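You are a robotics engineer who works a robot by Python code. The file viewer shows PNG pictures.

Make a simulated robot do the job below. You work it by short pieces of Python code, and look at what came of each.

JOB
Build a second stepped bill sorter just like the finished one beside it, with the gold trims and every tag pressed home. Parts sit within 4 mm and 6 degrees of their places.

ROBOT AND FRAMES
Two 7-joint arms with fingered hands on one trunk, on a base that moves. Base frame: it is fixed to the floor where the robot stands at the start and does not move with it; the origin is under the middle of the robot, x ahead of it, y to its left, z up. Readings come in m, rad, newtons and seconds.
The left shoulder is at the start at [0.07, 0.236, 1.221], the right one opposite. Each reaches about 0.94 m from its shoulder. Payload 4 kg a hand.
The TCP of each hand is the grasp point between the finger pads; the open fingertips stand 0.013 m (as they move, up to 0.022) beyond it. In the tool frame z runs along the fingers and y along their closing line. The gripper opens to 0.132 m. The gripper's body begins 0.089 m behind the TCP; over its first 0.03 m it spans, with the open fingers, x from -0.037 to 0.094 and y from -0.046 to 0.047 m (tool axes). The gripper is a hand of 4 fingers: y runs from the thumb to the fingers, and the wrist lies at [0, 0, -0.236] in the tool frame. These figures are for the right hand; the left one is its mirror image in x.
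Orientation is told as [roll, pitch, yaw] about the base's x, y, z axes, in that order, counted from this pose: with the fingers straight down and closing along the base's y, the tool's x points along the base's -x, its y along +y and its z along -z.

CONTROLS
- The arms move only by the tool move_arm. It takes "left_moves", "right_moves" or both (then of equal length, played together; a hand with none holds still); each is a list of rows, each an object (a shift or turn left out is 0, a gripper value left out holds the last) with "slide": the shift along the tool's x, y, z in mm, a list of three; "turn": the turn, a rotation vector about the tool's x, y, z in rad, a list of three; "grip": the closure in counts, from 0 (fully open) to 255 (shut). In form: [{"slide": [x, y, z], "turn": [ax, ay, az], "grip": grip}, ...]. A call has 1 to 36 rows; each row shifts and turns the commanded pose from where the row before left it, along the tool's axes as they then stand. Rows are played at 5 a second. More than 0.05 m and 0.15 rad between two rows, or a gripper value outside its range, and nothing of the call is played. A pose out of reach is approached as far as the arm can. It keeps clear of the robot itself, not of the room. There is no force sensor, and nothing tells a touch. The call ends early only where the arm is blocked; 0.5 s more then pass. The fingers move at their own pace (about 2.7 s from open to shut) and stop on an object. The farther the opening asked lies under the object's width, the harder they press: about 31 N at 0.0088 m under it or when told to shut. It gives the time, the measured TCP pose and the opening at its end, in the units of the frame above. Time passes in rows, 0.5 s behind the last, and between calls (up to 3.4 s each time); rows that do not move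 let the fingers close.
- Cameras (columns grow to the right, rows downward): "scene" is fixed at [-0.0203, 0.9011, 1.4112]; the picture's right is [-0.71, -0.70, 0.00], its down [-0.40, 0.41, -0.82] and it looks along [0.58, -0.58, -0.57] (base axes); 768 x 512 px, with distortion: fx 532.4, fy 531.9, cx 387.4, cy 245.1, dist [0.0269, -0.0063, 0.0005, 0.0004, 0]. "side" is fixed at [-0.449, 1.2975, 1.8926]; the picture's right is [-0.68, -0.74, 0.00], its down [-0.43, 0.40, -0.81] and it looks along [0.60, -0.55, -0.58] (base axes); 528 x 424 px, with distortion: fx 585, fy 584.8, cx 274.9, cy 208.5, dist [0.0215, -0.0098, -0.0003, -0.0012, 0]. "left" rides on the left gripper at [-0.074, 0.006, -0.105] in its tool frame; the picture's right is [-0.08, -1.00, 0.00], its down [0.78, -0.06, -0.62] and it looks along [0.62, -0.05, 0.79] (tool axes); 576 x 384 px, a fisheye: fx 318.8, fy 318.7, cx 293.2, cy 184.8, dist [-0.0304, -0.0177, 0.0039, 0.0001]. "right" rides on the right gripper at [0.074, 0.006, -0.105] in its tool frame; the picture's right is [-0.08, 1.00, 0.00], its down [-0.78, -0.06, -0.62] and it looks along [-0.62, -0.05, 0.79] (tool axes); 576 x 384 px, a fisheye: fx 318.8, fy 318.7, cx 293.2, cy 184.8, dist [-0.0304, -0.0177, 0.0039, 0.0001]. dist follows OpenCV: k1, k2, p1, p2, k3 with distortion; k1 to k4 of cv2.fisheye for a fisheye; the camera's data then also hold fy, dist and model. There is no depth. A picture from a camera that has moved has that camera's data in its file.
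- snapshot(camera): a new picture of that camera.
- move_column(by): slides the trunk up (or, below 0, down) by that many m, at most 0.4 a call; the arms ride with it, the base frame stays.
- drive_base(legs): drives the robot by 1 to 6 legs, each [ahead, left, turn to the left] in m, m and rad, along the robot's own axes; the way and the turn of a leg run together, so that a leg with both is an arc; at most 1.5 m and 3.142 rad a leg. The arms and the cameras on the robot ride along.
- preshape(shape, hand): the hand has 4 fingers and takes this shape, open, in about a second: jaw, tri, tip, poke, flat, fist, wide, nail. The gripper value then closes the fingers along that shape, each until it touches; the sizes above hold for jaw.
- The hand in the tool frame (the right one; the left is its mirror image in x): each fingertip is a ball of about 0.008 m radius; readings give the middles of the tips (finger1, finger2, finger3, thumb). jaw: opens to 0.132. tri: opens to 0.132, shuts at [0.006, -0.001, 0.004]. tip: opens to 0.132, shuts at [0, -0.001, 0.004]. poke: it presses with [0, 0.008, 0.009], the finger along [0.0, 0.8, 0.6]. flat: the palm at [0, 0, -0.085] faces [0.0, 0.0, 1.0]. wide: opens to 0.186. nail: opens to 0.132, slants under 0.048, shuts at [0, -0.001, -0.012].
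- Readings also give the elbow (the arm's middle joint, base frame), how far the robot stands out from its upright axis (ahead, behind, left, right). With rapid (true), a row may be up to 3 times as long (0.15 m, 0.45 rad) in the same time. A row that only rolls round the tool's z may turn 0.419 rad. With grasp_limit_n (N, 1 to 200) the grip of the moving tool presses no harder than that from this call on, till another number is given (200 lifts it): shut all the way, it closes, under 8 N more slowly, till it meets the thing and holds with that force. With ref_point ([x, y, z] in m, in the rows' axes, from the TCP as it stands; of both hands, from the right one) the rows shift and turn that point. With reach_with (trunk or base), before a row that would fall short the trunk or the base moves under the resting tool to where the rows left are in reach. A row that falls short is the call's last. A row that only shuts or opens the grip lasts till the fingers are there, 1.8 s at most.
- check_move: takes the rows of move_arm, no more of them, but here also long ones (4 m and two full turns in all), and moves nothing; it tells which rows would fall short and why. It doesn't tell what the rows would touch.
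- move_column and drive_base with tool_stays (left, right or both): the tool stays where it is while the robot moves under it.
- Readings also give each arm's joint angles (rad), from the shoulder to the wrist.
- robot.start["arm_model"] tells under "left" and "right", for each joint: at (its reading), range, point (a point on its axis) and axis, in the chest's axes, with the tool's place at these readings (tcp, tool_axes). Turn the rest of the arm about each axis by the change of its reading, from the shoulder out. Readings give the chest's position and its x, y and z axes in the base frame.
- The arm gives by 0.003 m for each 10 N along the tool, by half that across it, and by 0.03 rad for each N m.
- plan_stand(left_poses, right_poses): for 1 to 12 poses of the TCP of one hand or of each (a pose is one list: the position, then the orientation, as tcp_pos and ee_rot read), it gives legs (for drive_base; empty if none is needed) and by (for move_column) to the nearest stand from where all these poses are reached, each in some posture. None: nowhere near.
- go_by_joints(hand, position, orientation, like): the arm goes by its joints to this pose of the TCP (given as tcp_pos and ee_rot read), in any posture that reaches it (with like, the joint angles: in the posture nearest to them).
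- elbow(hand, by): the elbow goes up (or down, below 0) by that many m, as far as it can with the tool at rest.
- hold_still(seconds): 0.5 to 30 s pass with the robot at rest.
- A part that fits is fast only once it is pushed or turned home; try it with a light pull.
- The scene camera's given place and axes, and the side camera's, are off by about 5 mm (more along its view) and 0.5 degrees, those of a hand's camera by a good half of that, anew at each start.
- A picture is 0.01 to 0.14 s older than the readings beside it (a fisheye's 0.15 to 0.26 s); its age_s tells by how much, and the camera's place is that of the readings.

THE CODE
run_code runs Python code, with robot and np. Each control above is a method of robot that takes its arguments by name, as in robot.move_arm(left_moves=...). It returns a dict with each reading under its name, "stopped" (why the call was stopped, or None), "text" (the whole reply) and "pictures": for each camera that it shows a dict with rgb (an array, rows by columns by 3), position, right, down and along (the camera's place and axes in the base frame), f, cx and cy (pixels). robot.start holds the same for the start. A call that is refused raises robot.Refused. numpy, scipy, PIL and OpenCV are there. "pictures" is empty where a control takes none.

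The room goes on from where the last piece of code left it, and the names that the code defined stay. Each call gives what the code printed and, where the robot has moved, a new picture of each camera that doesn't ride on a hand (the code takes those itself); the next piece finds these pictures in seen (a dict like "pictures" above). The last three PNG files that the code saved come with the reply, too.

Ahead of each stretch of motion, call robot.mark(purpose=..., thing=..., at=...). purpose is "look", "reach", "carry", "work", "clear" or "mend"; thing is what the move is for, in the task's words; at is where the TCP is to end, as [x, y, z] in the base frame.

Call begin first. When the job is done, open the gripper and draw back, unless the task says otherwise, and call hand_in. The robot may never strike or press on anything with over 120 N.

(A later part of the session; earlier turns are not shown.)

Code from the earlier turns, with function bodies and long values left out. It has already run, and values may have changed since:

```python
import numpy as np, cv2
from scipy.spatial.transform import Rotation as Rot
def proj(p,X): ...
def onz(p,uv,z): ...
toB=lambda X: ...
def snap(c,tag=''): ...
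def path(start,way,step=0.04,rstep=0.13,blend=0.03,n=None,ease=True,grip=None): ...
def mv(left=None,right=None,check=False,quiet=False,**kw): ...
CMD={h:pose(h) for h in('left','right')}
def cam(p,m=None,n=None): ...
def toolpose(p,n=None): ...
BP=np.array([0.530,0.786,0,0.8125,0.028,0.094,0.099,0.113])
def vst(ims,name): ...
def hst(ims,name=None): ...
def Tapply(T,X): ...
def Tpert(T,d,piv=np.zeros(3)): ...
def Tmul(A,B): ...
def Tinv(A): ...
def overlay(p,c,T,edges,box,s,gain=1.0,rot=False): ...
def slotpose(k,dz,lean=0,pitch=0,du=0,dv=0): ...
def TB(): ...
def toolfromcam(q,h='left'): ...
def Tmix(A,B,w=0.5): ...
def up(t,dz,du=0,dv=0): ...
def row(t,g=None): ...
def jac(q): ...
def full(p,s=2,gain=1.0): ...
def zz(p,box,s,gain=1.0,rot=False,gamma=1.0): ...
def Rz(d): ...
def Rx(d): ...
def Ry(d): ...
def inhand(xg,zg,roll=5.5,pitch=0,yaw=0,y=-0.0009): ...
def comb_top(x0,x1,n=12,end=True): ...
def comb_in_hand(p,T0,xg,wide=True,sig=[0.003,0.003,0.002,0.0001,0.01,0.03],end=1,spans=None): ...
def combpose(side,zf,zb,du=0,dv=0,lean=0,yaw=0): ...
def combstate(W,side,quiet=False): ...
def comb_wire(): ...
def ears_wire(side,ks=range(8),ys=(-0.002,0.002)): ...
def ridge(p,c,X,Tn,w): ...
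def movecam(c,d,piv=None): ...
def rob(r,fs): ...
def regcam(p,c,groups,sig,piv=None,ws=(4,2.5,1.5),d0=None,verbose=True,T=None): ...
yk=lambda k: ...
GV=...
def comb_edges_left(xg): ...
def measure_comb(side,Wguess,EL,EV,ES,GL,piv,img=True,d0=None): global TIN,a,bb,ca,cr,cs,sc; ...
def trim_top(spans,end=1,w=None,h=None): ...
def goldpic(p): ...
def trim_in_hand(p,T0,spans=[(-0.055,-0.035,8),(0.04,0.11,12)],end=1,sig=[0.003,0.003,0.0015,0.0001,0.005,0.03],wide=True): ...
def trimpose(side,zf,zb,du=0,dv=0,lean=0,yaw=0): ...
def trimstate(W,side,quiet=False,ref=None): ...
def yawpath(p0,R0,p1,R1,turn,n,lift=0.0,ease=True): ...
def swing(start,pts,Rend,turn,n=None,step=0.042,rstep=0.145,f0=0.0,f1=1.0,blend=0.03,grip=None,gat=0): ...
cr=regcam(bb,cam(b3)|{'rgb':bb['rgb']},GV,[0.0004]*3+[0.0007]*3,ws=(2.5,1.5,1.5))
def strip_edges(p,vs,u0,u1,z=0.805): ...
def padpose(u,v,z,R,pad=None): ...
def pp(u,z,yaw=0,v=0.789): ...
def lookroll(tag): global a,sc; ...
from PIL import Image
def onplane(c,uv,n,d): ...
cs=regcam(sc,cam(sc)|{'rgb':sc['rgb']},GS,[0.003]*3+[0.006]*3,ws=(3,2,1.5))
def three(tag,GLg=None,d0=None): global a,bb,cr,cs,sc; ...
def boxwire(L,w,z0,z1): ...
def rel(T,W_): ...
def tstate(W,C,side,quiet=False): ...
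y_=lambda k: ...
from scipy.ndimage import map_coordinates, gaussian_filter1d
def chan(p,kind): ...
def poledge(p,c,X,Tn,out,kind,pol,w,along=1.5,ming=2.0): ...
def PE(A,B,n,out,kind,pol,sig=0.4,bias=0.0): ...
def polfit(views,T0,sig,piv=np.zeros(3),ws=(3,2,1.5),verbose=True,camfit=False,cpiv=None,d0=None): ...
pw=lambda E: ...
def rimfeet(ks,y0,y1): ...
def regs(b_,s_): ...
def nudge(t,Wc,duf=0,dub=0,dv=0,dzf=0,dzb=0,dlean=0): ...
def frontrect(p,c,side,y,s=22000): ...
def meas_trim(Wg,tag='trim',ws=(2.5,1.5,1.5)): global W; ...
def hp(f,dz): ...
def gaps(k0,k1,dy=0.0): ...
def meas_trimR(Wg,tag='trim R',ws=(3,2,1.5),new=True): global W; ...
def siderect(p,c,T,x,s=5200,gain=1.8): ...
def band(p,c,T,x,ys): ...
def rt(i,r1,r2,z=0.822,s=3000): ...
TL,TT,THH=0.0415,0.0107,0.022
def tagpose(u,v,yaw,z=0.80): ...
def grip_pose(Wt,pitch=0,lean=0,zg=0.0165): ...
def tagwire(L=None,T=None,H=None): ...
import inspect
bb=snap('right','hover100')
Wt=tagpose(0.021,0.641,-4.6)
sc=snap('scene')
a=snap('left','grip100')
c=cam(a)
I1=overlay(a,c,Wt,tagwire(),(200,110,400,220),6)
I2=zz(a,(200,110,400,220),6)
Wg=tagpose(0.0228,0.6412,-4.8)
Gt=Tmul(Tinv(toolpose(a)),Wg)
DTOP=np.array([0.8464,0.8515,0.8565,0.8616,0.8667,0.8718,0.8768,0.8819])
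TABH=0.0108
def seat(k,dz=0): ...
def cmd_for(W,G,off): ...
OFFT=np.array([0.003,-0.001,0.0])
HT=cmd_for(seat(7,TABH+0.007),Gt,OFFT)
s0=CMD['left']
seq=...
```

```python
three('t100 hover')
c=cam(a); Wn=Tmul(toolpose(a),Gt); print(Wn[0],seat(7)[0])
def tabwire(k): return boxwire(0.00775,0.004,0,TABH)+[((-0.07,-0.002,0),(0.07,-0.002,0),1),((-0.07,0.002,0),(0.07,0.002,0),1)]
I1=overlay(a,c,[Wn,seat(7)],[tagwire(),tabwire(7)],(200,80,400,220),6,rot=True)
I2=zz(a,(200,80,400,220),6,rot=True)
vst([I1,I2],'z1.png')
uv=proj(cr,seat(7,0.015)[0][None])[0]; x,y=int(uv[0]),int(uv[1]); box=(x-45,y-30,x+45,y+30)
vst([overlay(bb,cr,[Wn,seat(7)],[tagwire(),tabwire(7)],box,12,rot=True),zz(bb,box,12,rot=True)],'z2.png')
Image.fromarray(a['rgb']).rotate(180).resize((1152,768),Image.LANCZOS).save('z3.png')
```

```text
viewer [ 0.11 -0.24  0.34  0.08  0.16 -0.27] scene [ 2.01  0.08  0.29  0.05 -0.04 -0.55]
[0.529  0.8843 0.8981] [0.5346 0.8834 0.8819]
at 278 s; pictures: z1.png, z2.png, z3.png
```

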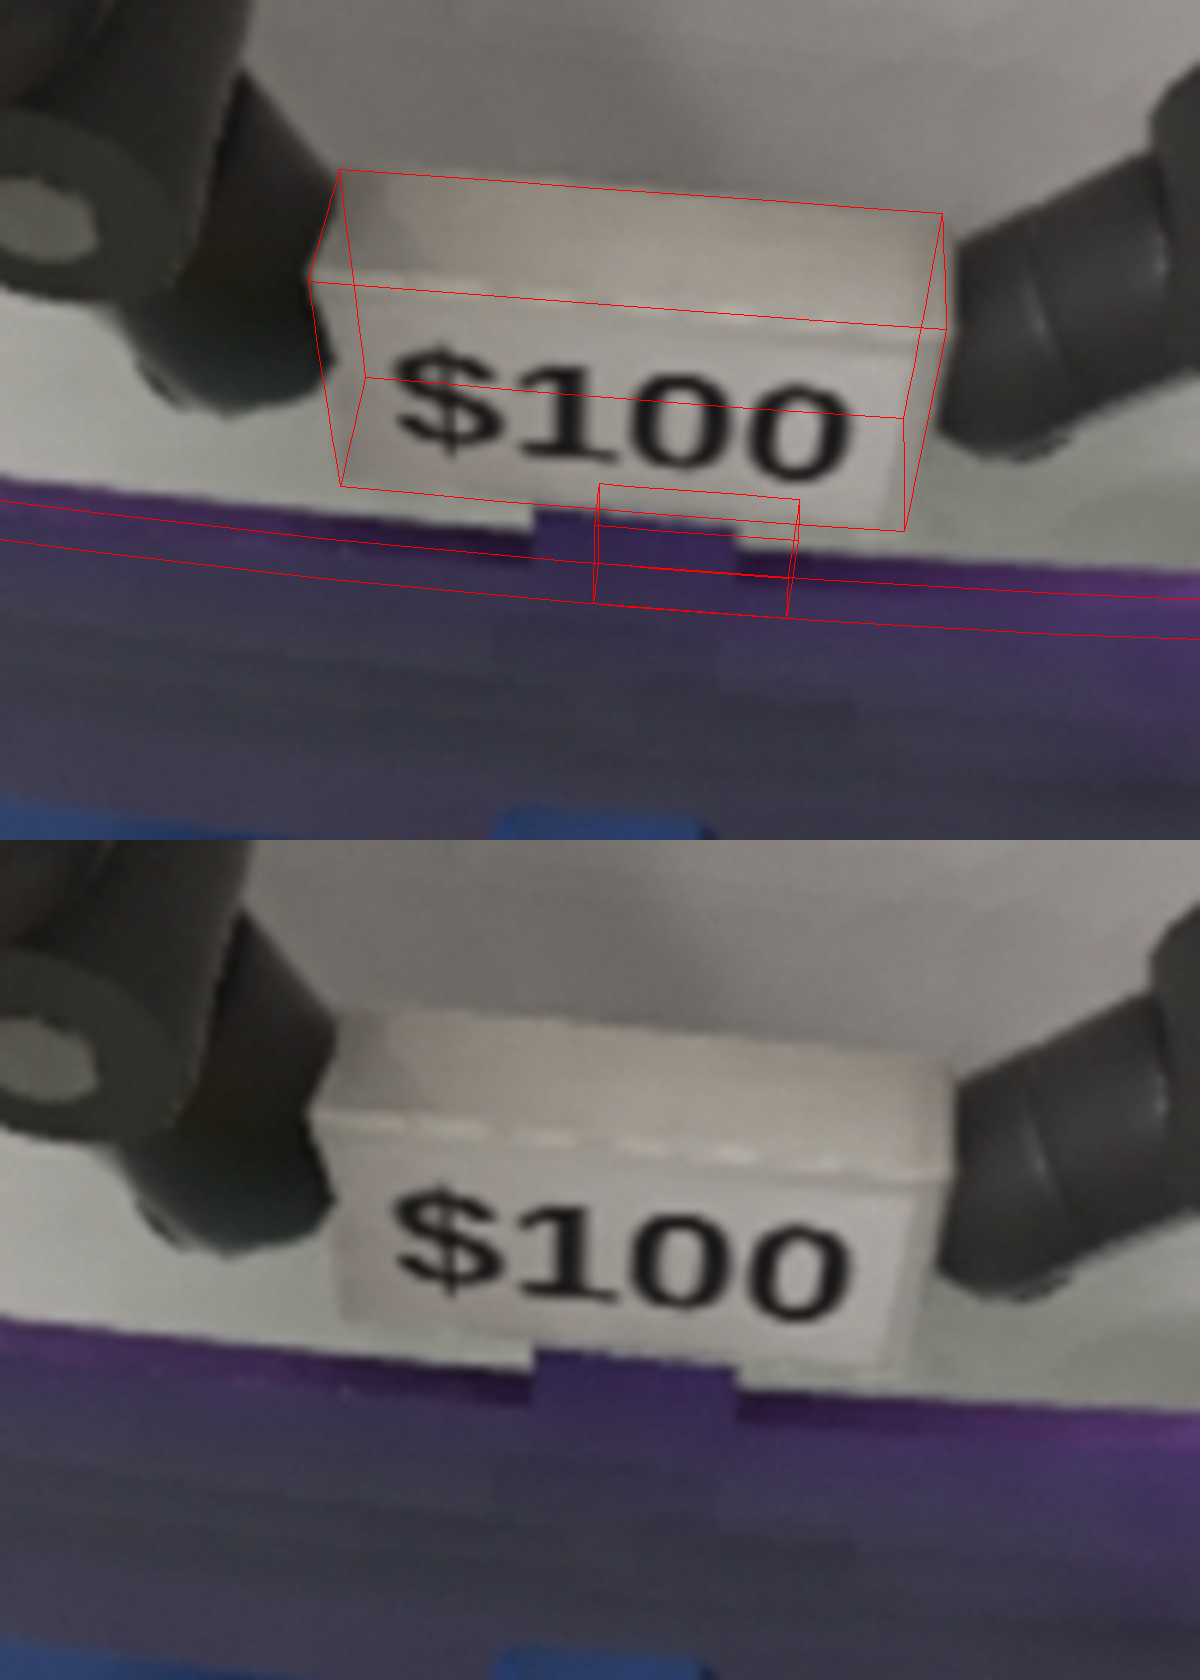

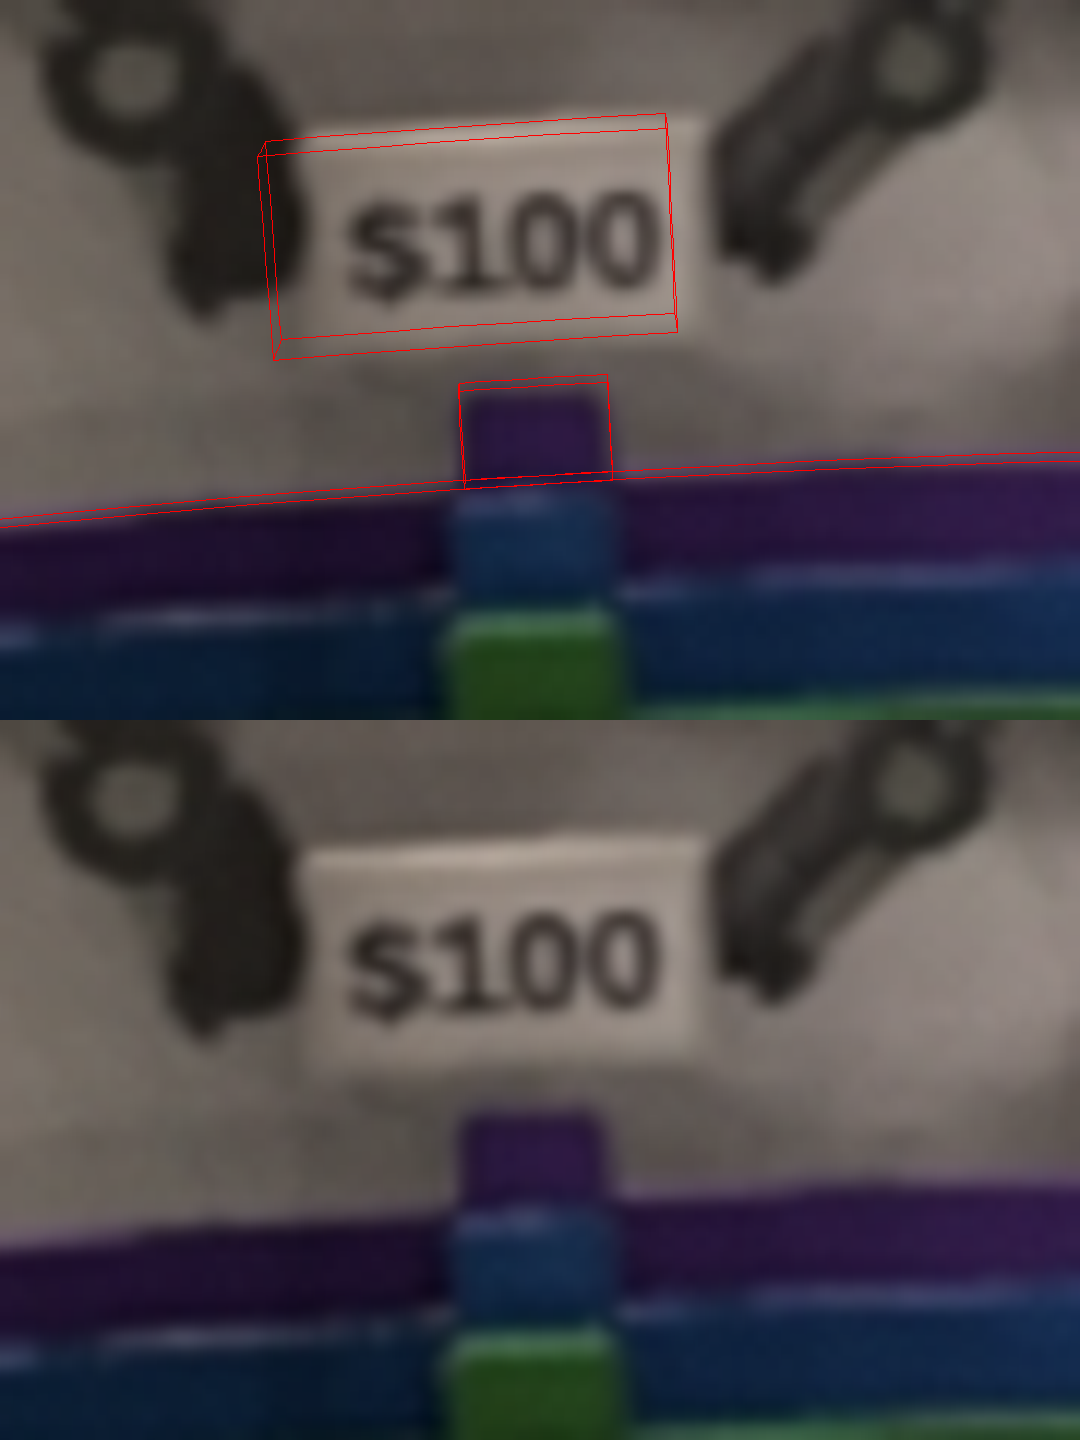

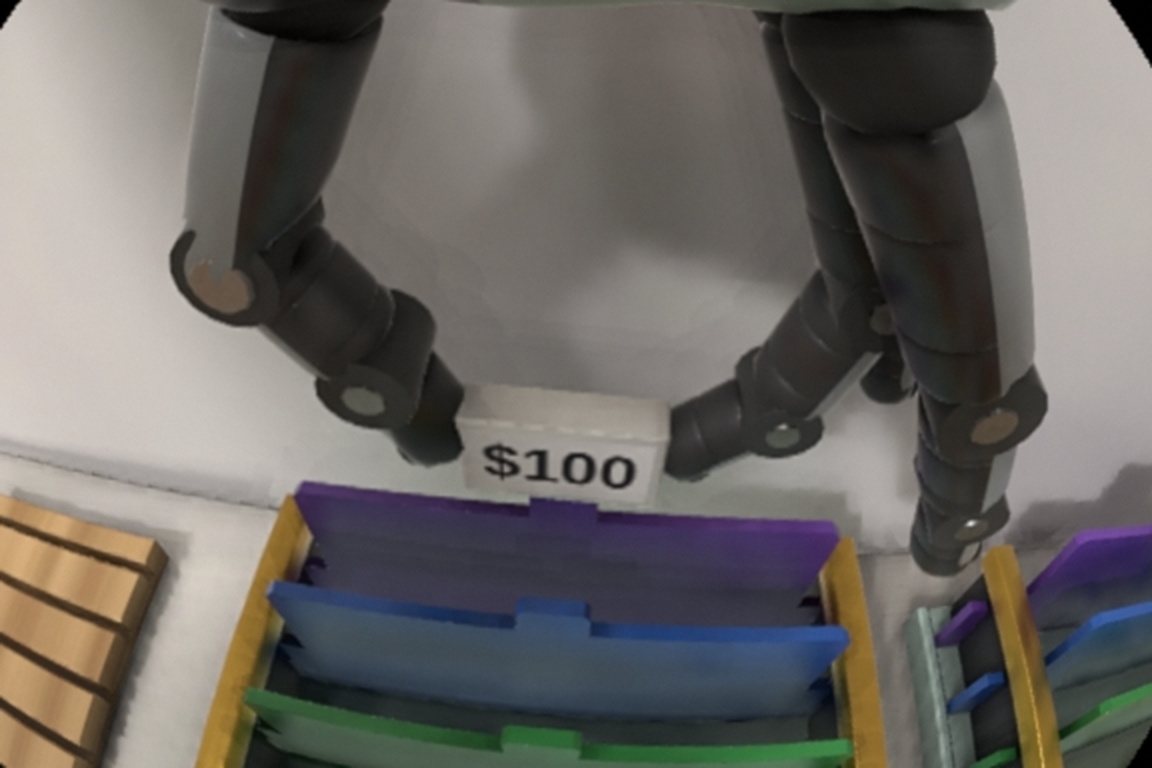

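```python
print([ (len(g[0]),g[1],g[2]) for g in GV]); 
for g in GV:
    for e in g[0][:12]: print(np.round(e[0],4),np.round(e[1],4),e[2])
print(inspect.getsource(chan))
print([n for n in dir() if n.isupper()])
c=cam(a)
for k,pts in ((7,[(298,484),(835,522)]),(6,[(270,582),(848,628)]),(5,[(246,690),(853,742)])):
    for (x,y) in pts:
        uv=(575.5-(x+.5)/2+0.0,383.5-(y+.5)/2)
        print(k,onz(c,uv,DTOP[k]))
```

```text
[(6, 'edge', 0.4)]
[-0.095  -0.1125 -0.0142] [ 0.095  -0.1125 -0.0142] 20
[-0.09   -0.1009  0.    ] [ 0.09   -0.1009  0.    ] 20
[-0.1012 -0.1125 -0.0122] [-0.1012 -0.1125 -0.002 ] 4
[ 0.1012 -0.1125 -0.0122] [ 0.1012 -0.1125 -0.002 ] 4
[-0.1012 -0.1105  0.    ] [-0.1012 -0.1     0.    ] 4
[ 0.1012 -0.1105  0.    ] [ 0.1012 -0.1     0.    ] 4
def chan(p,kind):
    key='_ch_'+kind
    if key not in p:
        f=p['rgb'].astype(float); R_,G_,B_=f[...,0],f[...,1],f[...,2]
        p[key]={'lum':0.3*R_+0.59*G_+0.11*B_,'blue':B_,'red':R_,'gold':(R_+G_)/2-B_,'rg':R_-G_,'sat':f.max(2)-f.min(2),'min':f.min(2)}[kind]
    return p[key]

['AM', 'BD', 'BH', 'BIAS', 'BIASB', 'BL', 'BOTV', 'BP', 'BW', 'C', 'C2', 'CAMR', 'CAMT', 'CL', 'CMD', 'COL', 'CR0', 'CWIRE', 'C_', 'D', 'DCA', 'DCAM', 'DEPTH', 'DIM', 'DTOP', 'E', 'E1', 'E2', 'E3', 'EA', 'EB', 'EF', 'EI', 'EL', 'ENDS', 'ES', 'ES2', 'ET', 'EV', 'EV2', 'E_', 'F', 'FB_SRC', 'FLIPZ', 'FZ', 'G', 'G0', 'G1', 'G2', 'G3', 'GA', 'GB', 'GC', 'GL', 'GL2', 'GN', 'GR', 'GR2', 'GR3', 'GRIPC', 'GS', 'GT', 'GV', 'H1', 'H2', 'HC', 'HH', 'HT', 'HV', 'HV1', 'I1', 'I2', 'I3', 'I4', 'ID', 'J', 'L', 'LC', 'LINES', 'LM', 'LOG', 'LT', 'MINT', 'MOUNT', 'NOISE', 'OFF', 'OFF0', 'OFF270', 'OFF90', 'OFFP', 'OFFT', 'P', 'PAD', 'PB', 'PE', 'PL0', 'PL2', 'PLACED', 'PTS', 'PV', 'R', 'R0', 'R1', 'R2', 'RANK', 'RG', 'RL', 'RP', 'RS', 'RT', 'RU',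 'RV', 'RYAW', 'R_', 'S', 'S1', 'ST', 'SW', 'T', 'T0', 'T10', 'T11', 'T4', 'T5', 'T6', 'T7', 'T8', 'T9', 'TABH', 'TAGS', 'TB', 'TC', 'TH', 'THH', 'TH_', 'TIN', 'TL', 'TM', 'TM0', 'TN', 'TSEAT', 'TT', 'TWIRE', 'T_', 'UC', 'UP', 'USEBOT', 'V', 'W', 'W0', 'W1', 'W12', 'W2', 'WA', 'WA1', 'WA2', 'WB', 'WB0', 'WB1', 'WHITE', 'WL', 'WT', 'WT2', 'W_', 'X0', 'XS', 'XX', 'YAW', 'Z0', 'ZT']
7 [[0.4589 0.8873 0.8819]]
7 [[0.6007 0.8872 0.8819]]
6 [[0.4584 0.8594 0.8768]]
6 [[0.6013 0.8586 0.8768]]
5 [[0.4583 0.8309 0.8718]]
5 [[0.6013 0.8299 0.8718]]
at 278 s; pictures: none, as the robot has not moved
```

```python
ZB=TB()[0][2]; DL=0.0712
def vk(k): return (k-3.5)*BP[4]
def divedges(k,held=False):
    v=vk(k); z=DTOP[k]-ZB; E=[]
    for s in(-1,1):
        E.append(((s*0.026,v+0.002,z),(s*0.066,v+0.002,z),8))
        E.append(((s*DL,v-0.002,z-0.002),(s*DL,v-0.002,z-0.009),3))
    if not held: E.append(((-0.005,v+0.002,z+TABH),(0.005,v+0.002,z+TABH),3))
    return E
def regleft(a,k,d0=(0.0048,-0.0019,0,0,0,0),verbose=True):
    ks=[j for j in (k,k-1,k-2,k+1) if 0<=j<=7]
    E=sum([divedges(j,held=(j>=k)) for j in ks],[])
    return regcam(a,cam(a),[(E,'edge',0.5)],[0.006,0.006,0.003,0.006,0.006,0.006],piv=seat(k,0.02)[0],ws=(4,2.5,1.5),d0=d0,verbose=verbose)
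cl=regleft(a,7)
tp=toolfromcam(cl); Wn=Tmul(tp,Gt); print(Wn[0],seat(7)[0], np.degrees(Rot.from_matrix(Wn[1]@seat(7)[1].T).as_rotvec()))
E=sum([divedges(j) for j in (7,6,5)],[])
overlay(a,cl,[TB(),Wn,seat(7)],[E,tagwire(),tabwire(7)],(130,0,470,200),4,rot=True).save('z1.png')
vst([overlay(bb,cr,[Wn,seat(7)],[tagwire(),tabwire(7)],box,12,rot=True),zz(bb,box,12,rot=True)],'z2.png')
```

```text
cam 251 d [ 4.43 -1.89 -1.62  3.72  0.81 -2.04]
     edge [0.1, -1.2, -0.1, 0.6, -0.1, -1.1, 0.2, 0.5, -1.0, -0.5, -0.1, 0.3, 0.1, -0.3] n 72
[0.5334 0.8825 0.8965] [0.5346 0.8834 0.8819] [ 0.1086 -0.122  -0.2502]
at 278 s; pictures: z1.png, z2.png
```

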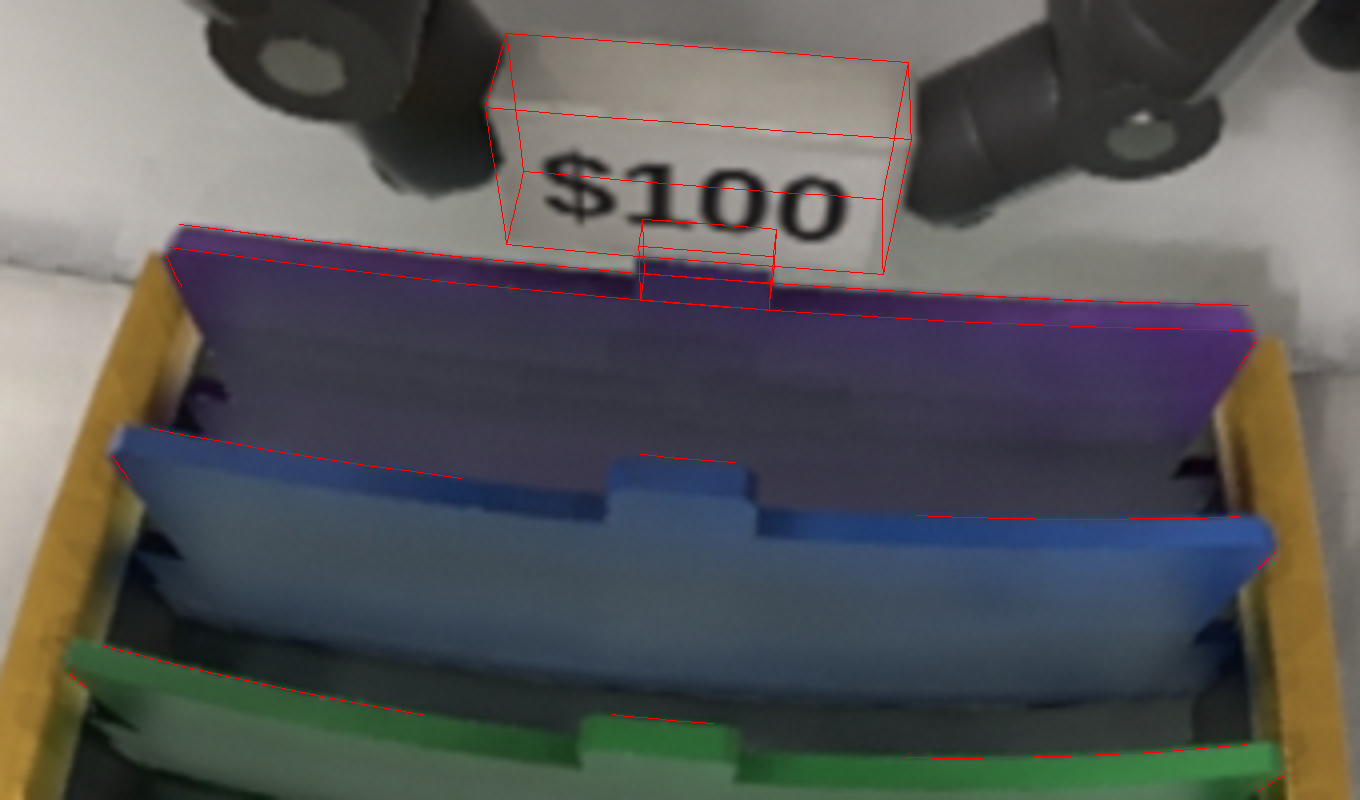

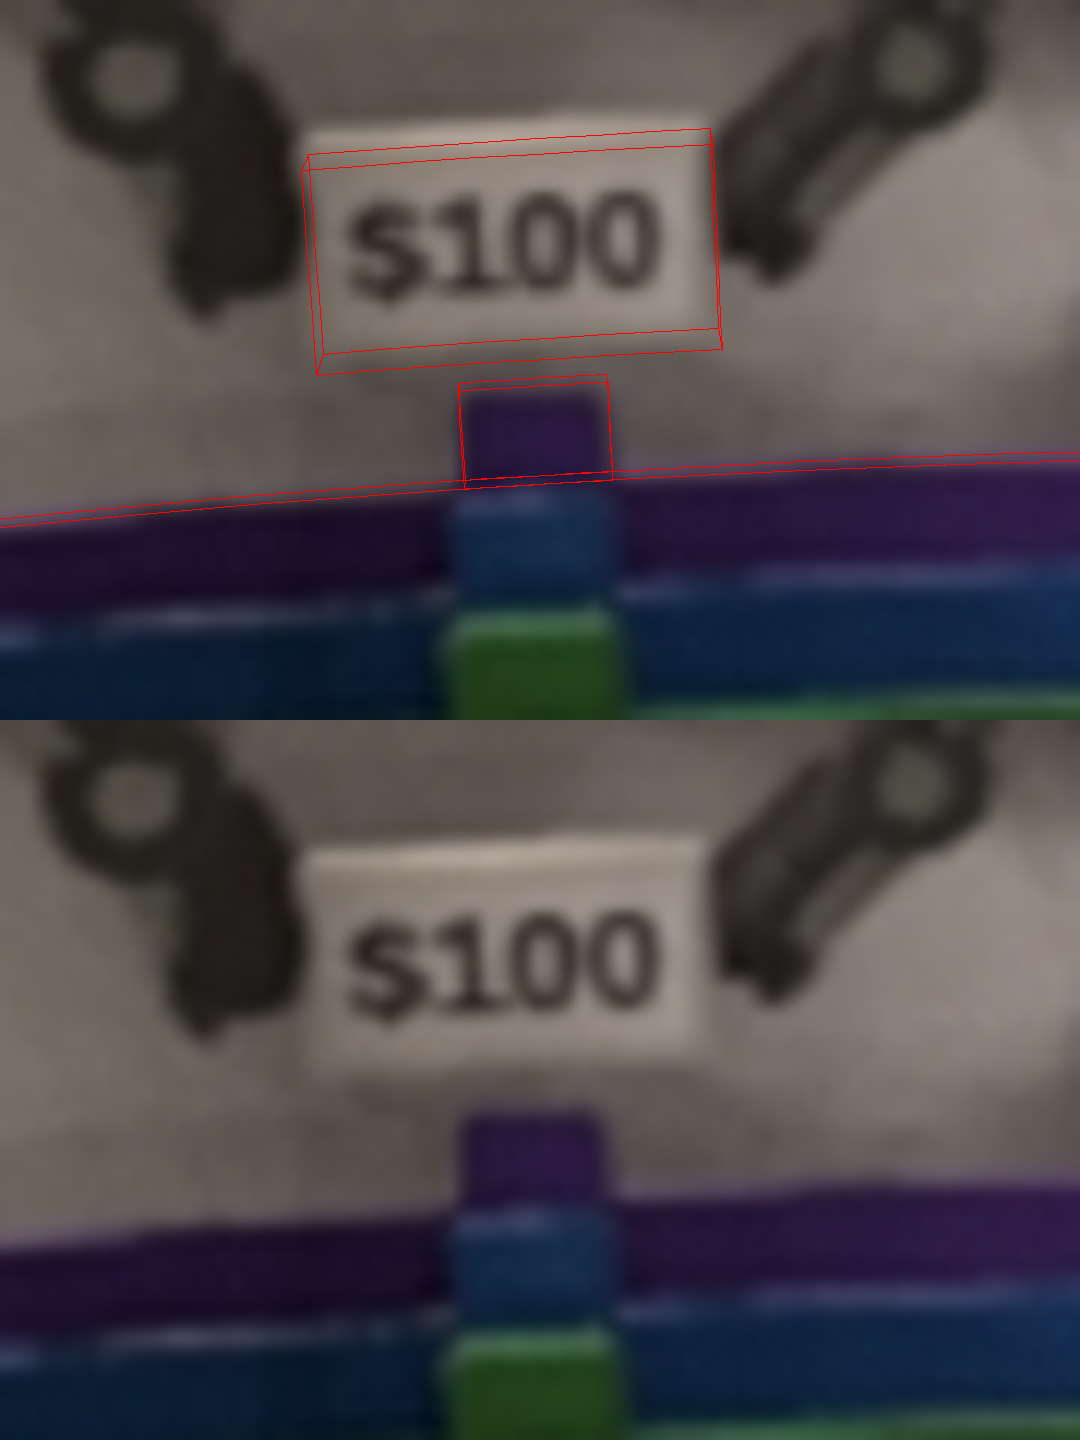

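```python
from scipy.ndimage import gaussian_filter, shift as ndshift
def facerect(p,c,W,dy=0.0,res=0.00025,x=(-0.0185,0.0185),z=(0.002,0.020),sgn=-1):
    xs=np.arange(x[0],x[1]+1e-9,res); zs=np.arange(z[1],z[0]-1e-9,-res); X,Z=np.meshgrid(xs,zs)
    P=Tapply(W,np.c_[X.ravel(),np.full(X.size,sgn*TT/2+dy),Z.ravel()]); uv=proj(c,P)
    return map_coordinates(chan(p,'lum'),uv.T[::-1],order=3,mode='nearest').reshape(X.shape),xs,zs
def textcen(p,c,W,dy=0.0,blur=0,it=3,hw=(0.0175,0.0085)):
    """middle of the print in the tag's axes (x,z)"""
    cx,cz=0.0,0.011
    for i in range(it):
        I,xs,zs=facerect(p,c,W,dy,x=(cx-hw[0],cx+hw[0]),z=(cz-hw[1],cz+hw[1]))
        if blur: I=gaussian_filter(I,blur/0.00025)
        bg=np.percentile(I,75); D=np.clip(1-I/bg-0.15,0,None)
        cx=(D.sum(0)@xs)/D.sum(); cz=(D.sum(1)@zs)/D.sum()
    return np.array([cx,cz]),I,D
ims=[]
for p,c_,bl in((a,cl,0.0007),(bb,cr,0)):
    t,I,D=textcen(p,c_,Wn,0,bl); print(t*1000); ims.append(Image.fromarray(np.clip(np.c_[I*1.5,D*400],0,255).astype(np.uint8)).resize((I.shape[1]*8,I.shape[0]*4)))
vst(ims,'z1.png')
for dy in(-0.003,-0.002,-0.001,0):
    print(dy,textcen(a,cl,Wn,dy,0.0007)[0]*1000,textcen(bb,cr,Wn,dy)[0]*1000)
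# the purple top edge in both
for p,c_ in((a,cl),(bb,cr)):
    for s in(-1,1):
        X=Tapply(seat(7),np.linspace((s*0.024,0.002,0),(s*0.06,0.002,0),10)); Tn=np.tile(seat(7)[1][:,0],(10,1))
        for kind in('lum',):
            m=poledge(p,c_,X,Tn,np.array([0,0.3,1.]),kind,1,2); print(p['cam'],s,np.round(np.median(((m[0]-proj(c_,X))*m[1]).sum(1)[m[2]]),2))
```

```text
[-0.9689 10.5456]
[-3.0139 12.4901]
-0.003 [-0.7573 14.2124] [-3.1957 13.0815]
-0.002 [-0.8296 12.9899] [-3.1183 12.882 ]
-0.001 [-0.9008 11.7676] [-3.0606 12.6852]
0 [-0.9689 10.5456] [-3.0139 12.4901]
left -1 -0.2
left 1 -0.15
right -1 -0.8
right 1 -0.79
at 278 s; pictures: z1.png
```

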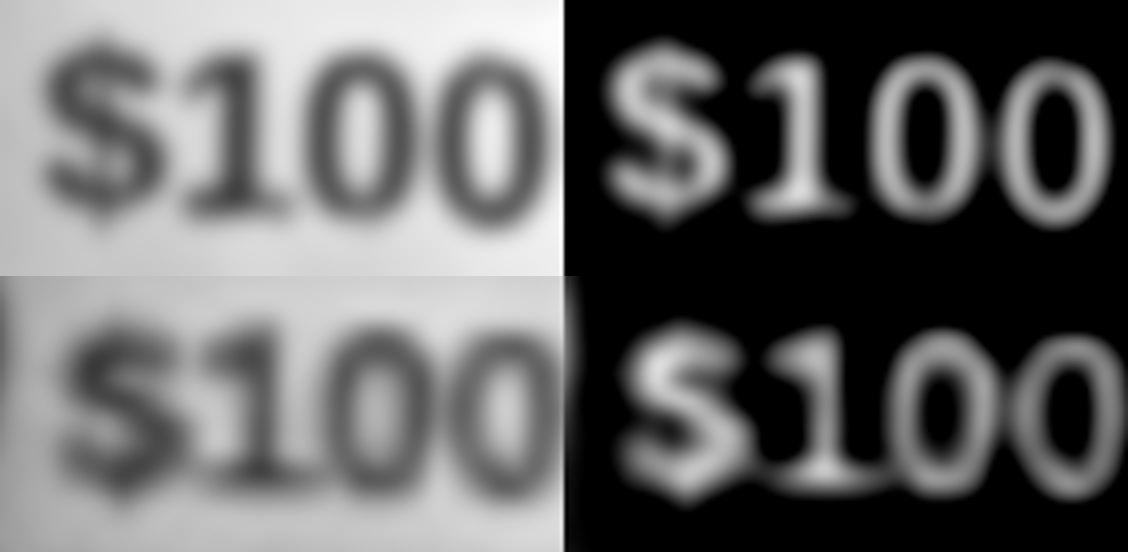

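```python
W2=Tpert(Wn,np.array([-0.0003,-0.0023,0.0027,0,0,0]))
uv=proj(cs,seat(7,0.015)[0][None])[0]; x,y=int(uv[0]),int(uv[1]); bx=(x-20,y-25,x+25,y+25)
scs=[snap('scene') for i in range(4)]; scm=dict(sc); scm['rgb']=np.mean([s['rgb'] for s in scs+[sc]],0)
hst([overlay(scm,cs,[W2,seat(7)],[tagwire(0.040),tabwire(7)],bx,16,gain=1.4),zz(scm,bx,16,gain=1.4)],'z1.png')
vst([overlay(a,cl,[W2,seat(7)],[tagwire(0.040),tabwire(7)],(230,110,370,200),8,rot=True),overlay(bb,cr,[W2,seat(7)],[tagwire(0.040),tabwire(7)],box,12,rot=True)],'z2.png')
```

```text
at 278 s; pictures: z1.png, z2.png
```

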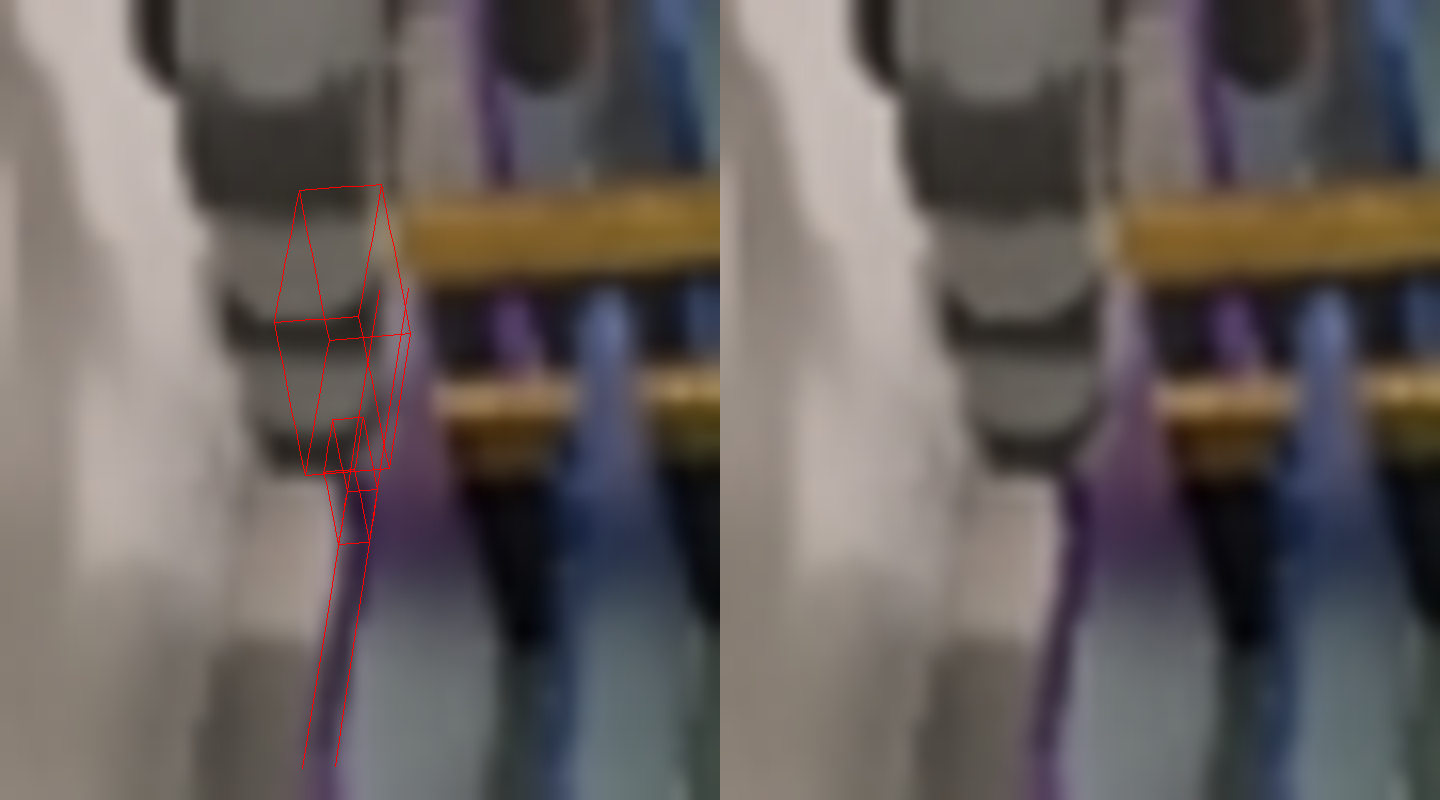

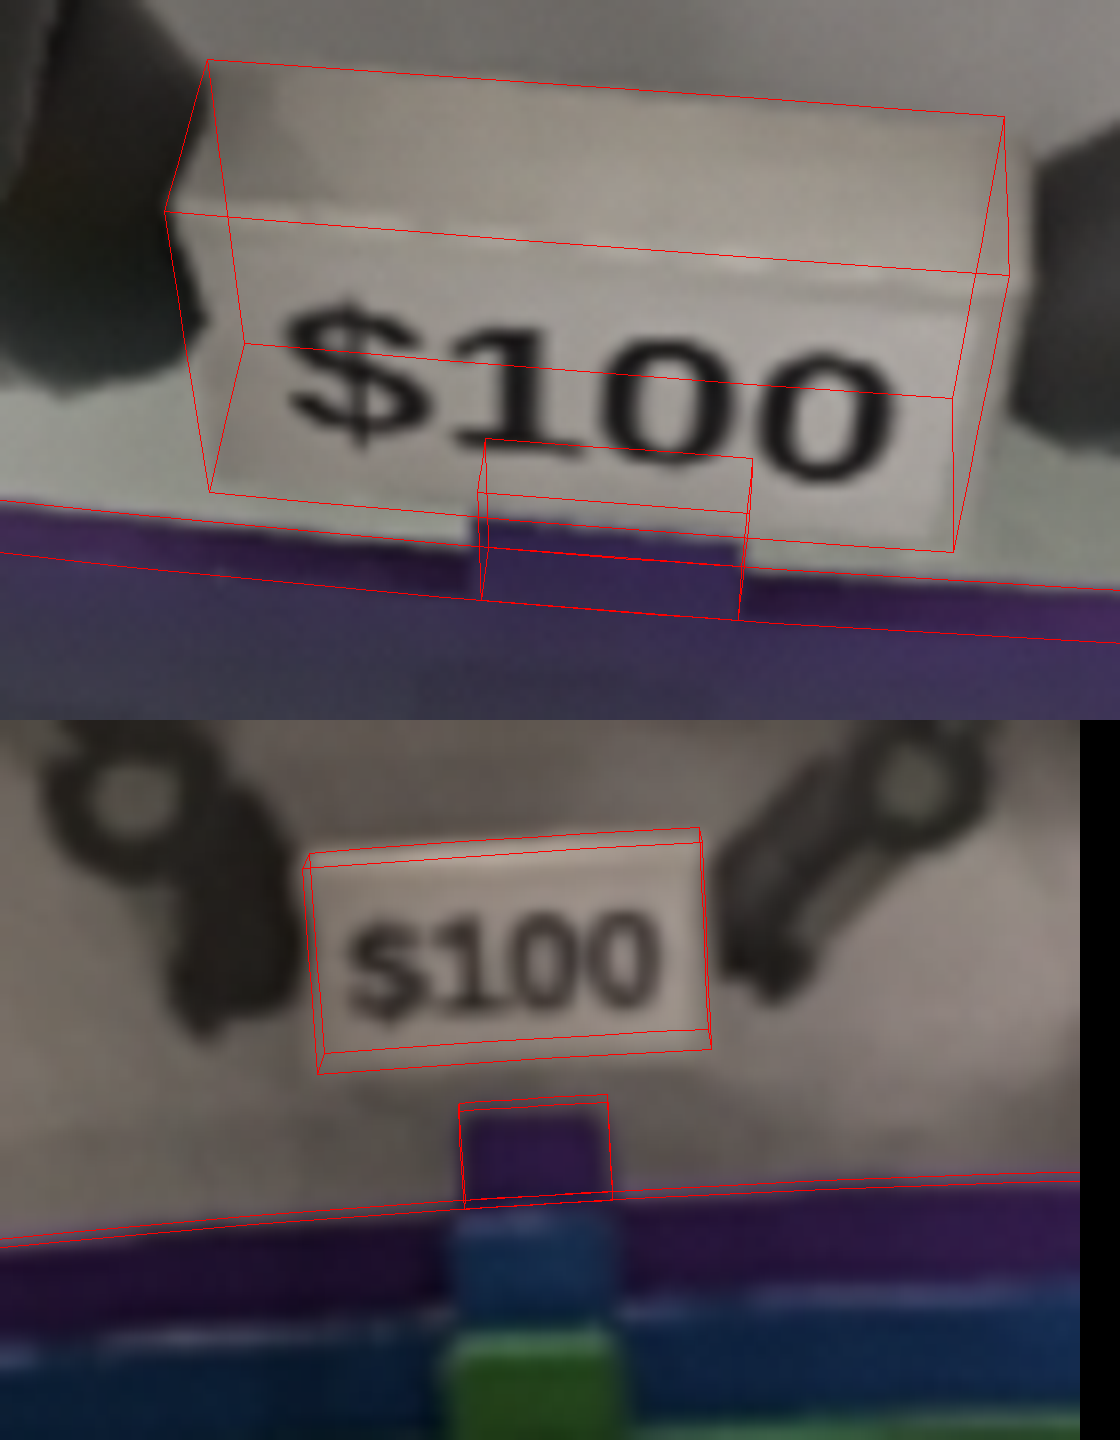

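```python
TL=0.040
W2=Tpert(Wn,np.array([0.0001,-0.0023,0.0027,0,0,0])); Gt=Tmul(Tinv(tp),W2); print(Gt[0])
TXT=textcen(a,cl,W2,0,0.0007)[0]; print(TXT, textcen(bb,cr,W2,0,0,hw=(0.0165,0.0085))[0])
t1=up(CMD['left'],-0.004,0.0011,0.003)
robot.mark(purpose='carry',thing='$100 tag',at=list(toB(t1[0])))
mv(left=[row(up(CMD['left'],-0.001,0.0011,0.003)),row(t1)])
```

```text
[-0.0027  0.      0.0172]
[-0.0009  0.0107] [-0.0027  0.0101]
left T [0.5323 0.8854 0.9139] rpyT [  0.23   7.45 -90.19] gap 0.0364 q [1.676, 0.33, -1.958, 1.143, -1.241, 0.108, 1.276] elb [0.29 0.71 1.3 ]
   err mm [-0.4 -0.1 -1.9] deg [-0.14 -0.07 -0.12] rows 2 t 278.3
at 278 s; pictures: scene, side
```

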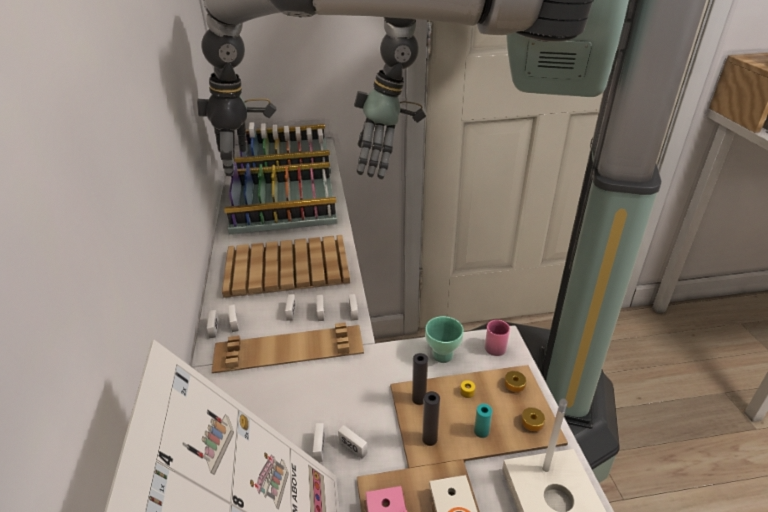

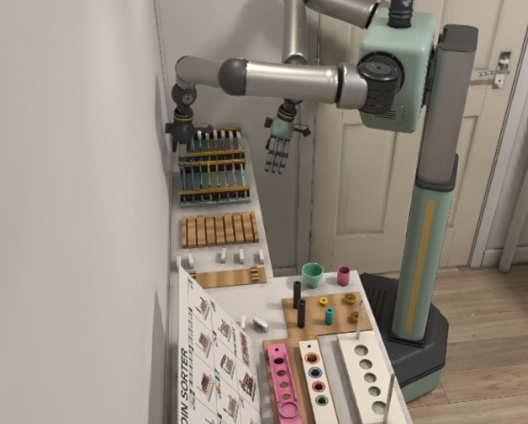

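```python
def look(k,tag='',save=True):
    global cl,tp,Wn,box
    three(tag); cl=regleft(a,k,verbose=False); tp=toolfromcam(cl); Wn=Tmul(tp,Gt)
    S=seat(k); rel=Tmul(Tinv(S),Wn)
    print('left d',np.round(cl['d']*1000,1),'rel mm',np.round(rel[0]*1000,2),'deg',np.round(np.degrees(Rot.from_matrix(rel[1]).as_rotvec()),2))
    print('text left',np.round(1000*textcen(a,cl,Wn,0,0.0007)[0],2),'viewer',np.round(1000*textcen(bb,cr,Wn,0,0,hw=(0.0165,0.0085))[0],2),'seen-cmd',np.round(1000*(tp[0]-CMD['left'][0]),1))
    uv=proj(cr,seat(k,0.015)[0][None])[0]; x,y=int(uv[0]),int(uv[1]); h=int(45*0.4/np.linalg.norm(cr['position']-S[0])); box=(x-h,y-h*2//3,x+h,y+h*2//3); s=max(1,int(800/(2*h)))
    bl=(220,90,380,200)
    if save: vst([hst([overlay(a,cl,[Wn,S],[tagwire(),tabwire(k)],bl,5,rot=True),zz(a,bl,5,rot=True)]),hst([overlay(bb,cr,[Wn,S],[tagwire(),tabwire(k)],box,s,rot=True,gain=1.3),zz(bb,box,s,rot=True,gain=1.3)])],'z1.png')
    return rel
rel=look(7)
```

```text
viewer [ 0.1  -0.33  0.41  0.07  0.19 -0.28] scene [ 2.02  0.    0.25  0.04 -0.04 -0.49]
left d [ 2.4 -1.5  1.5  2.8  0.5 -1.4] rel mm [-0.04 -1.18 16.67] deg [ 0.09 -0.15 -0.22]
text left [-0.86 10.64] viewer [-2.46  8.38] seen-cmd [ 1.7 -2.9  0.2]
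at 278 s; pictures: z1.png
```

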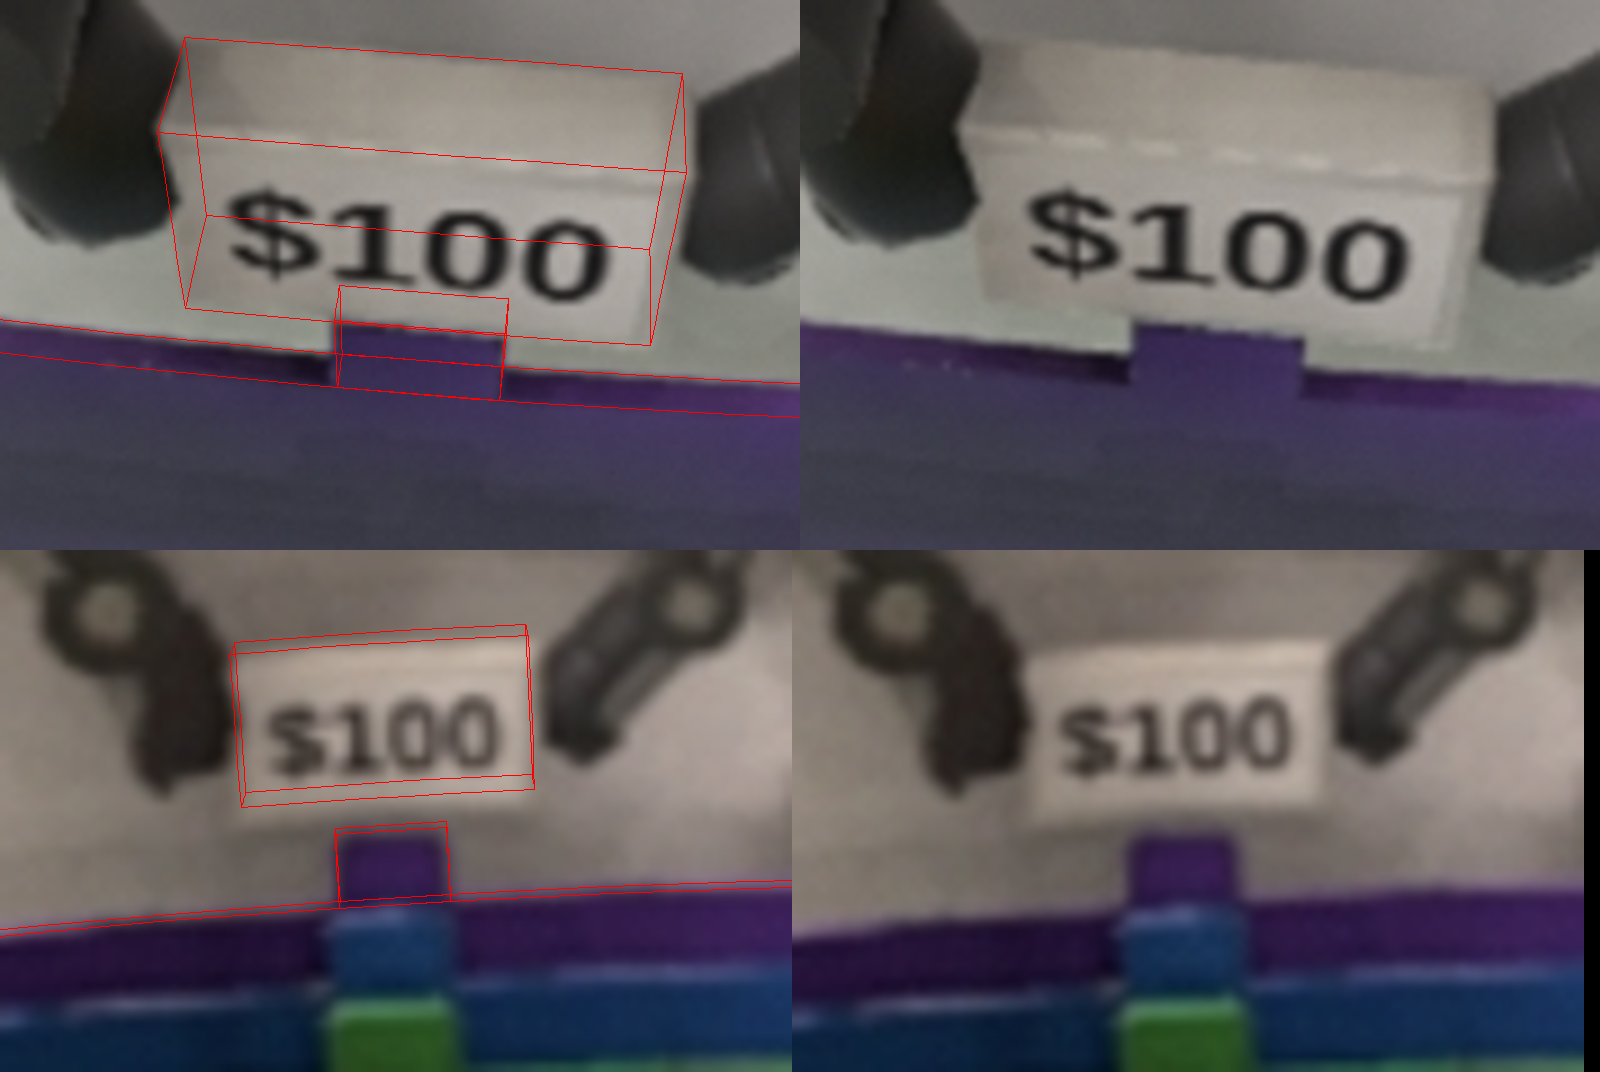

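```python
s0=CMD['left']
t1=up(s0,-0.0075,-0.0003,-0.0004)
robot.mark(purpose='work',thing='$100 tag',at=list(toB(t1[0])))
mv(left=path(s0,[t1],n=3))
```

```text
left T [0.5313 0.8849 0.9057] rpyT [  0.29   7.39 -90.19] gap 0.0364 q [1.663, 0.328, -1.96, 1.14, -1.23, 0.101, 1.276] elb [0.29 0.7  1.29]
   err mm [-1.  -0.2 -2.6] deg [-0.2  -0.12 -0.13] rows 3 t 279.2
at 279 s; pictures: scene, side
```

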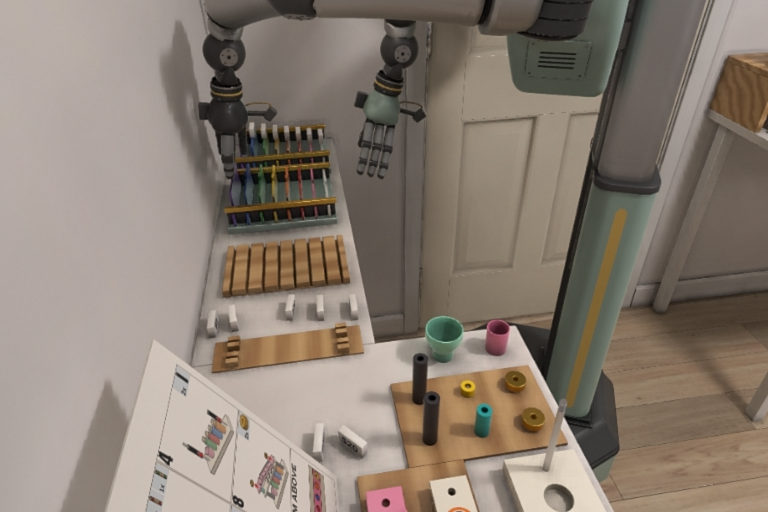

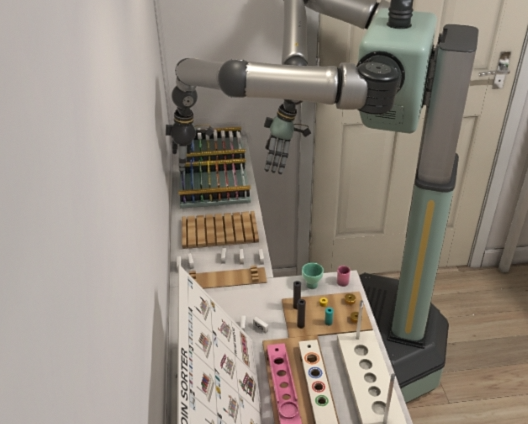

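```python
rel=look(7)
```

```text
viewer [-0.02 -0.25  0.39  0.1   0.26 -0.2 ] scene [ 2.09  0.05  0.04  0.04 -0.04 -0.51]
left d [ 3.4 -2.1  0.5  2.2  0.8 -2.8] rel mm [-0.13 -1.07  8.22] deg [ 0.05 -0.09 -0.22]
text left [-0.98 10.62] viewer [-1.33  9.14] seen-cmd [ 2.  -2.4 -0.8]
at 279 s; pictures: z1.png
```

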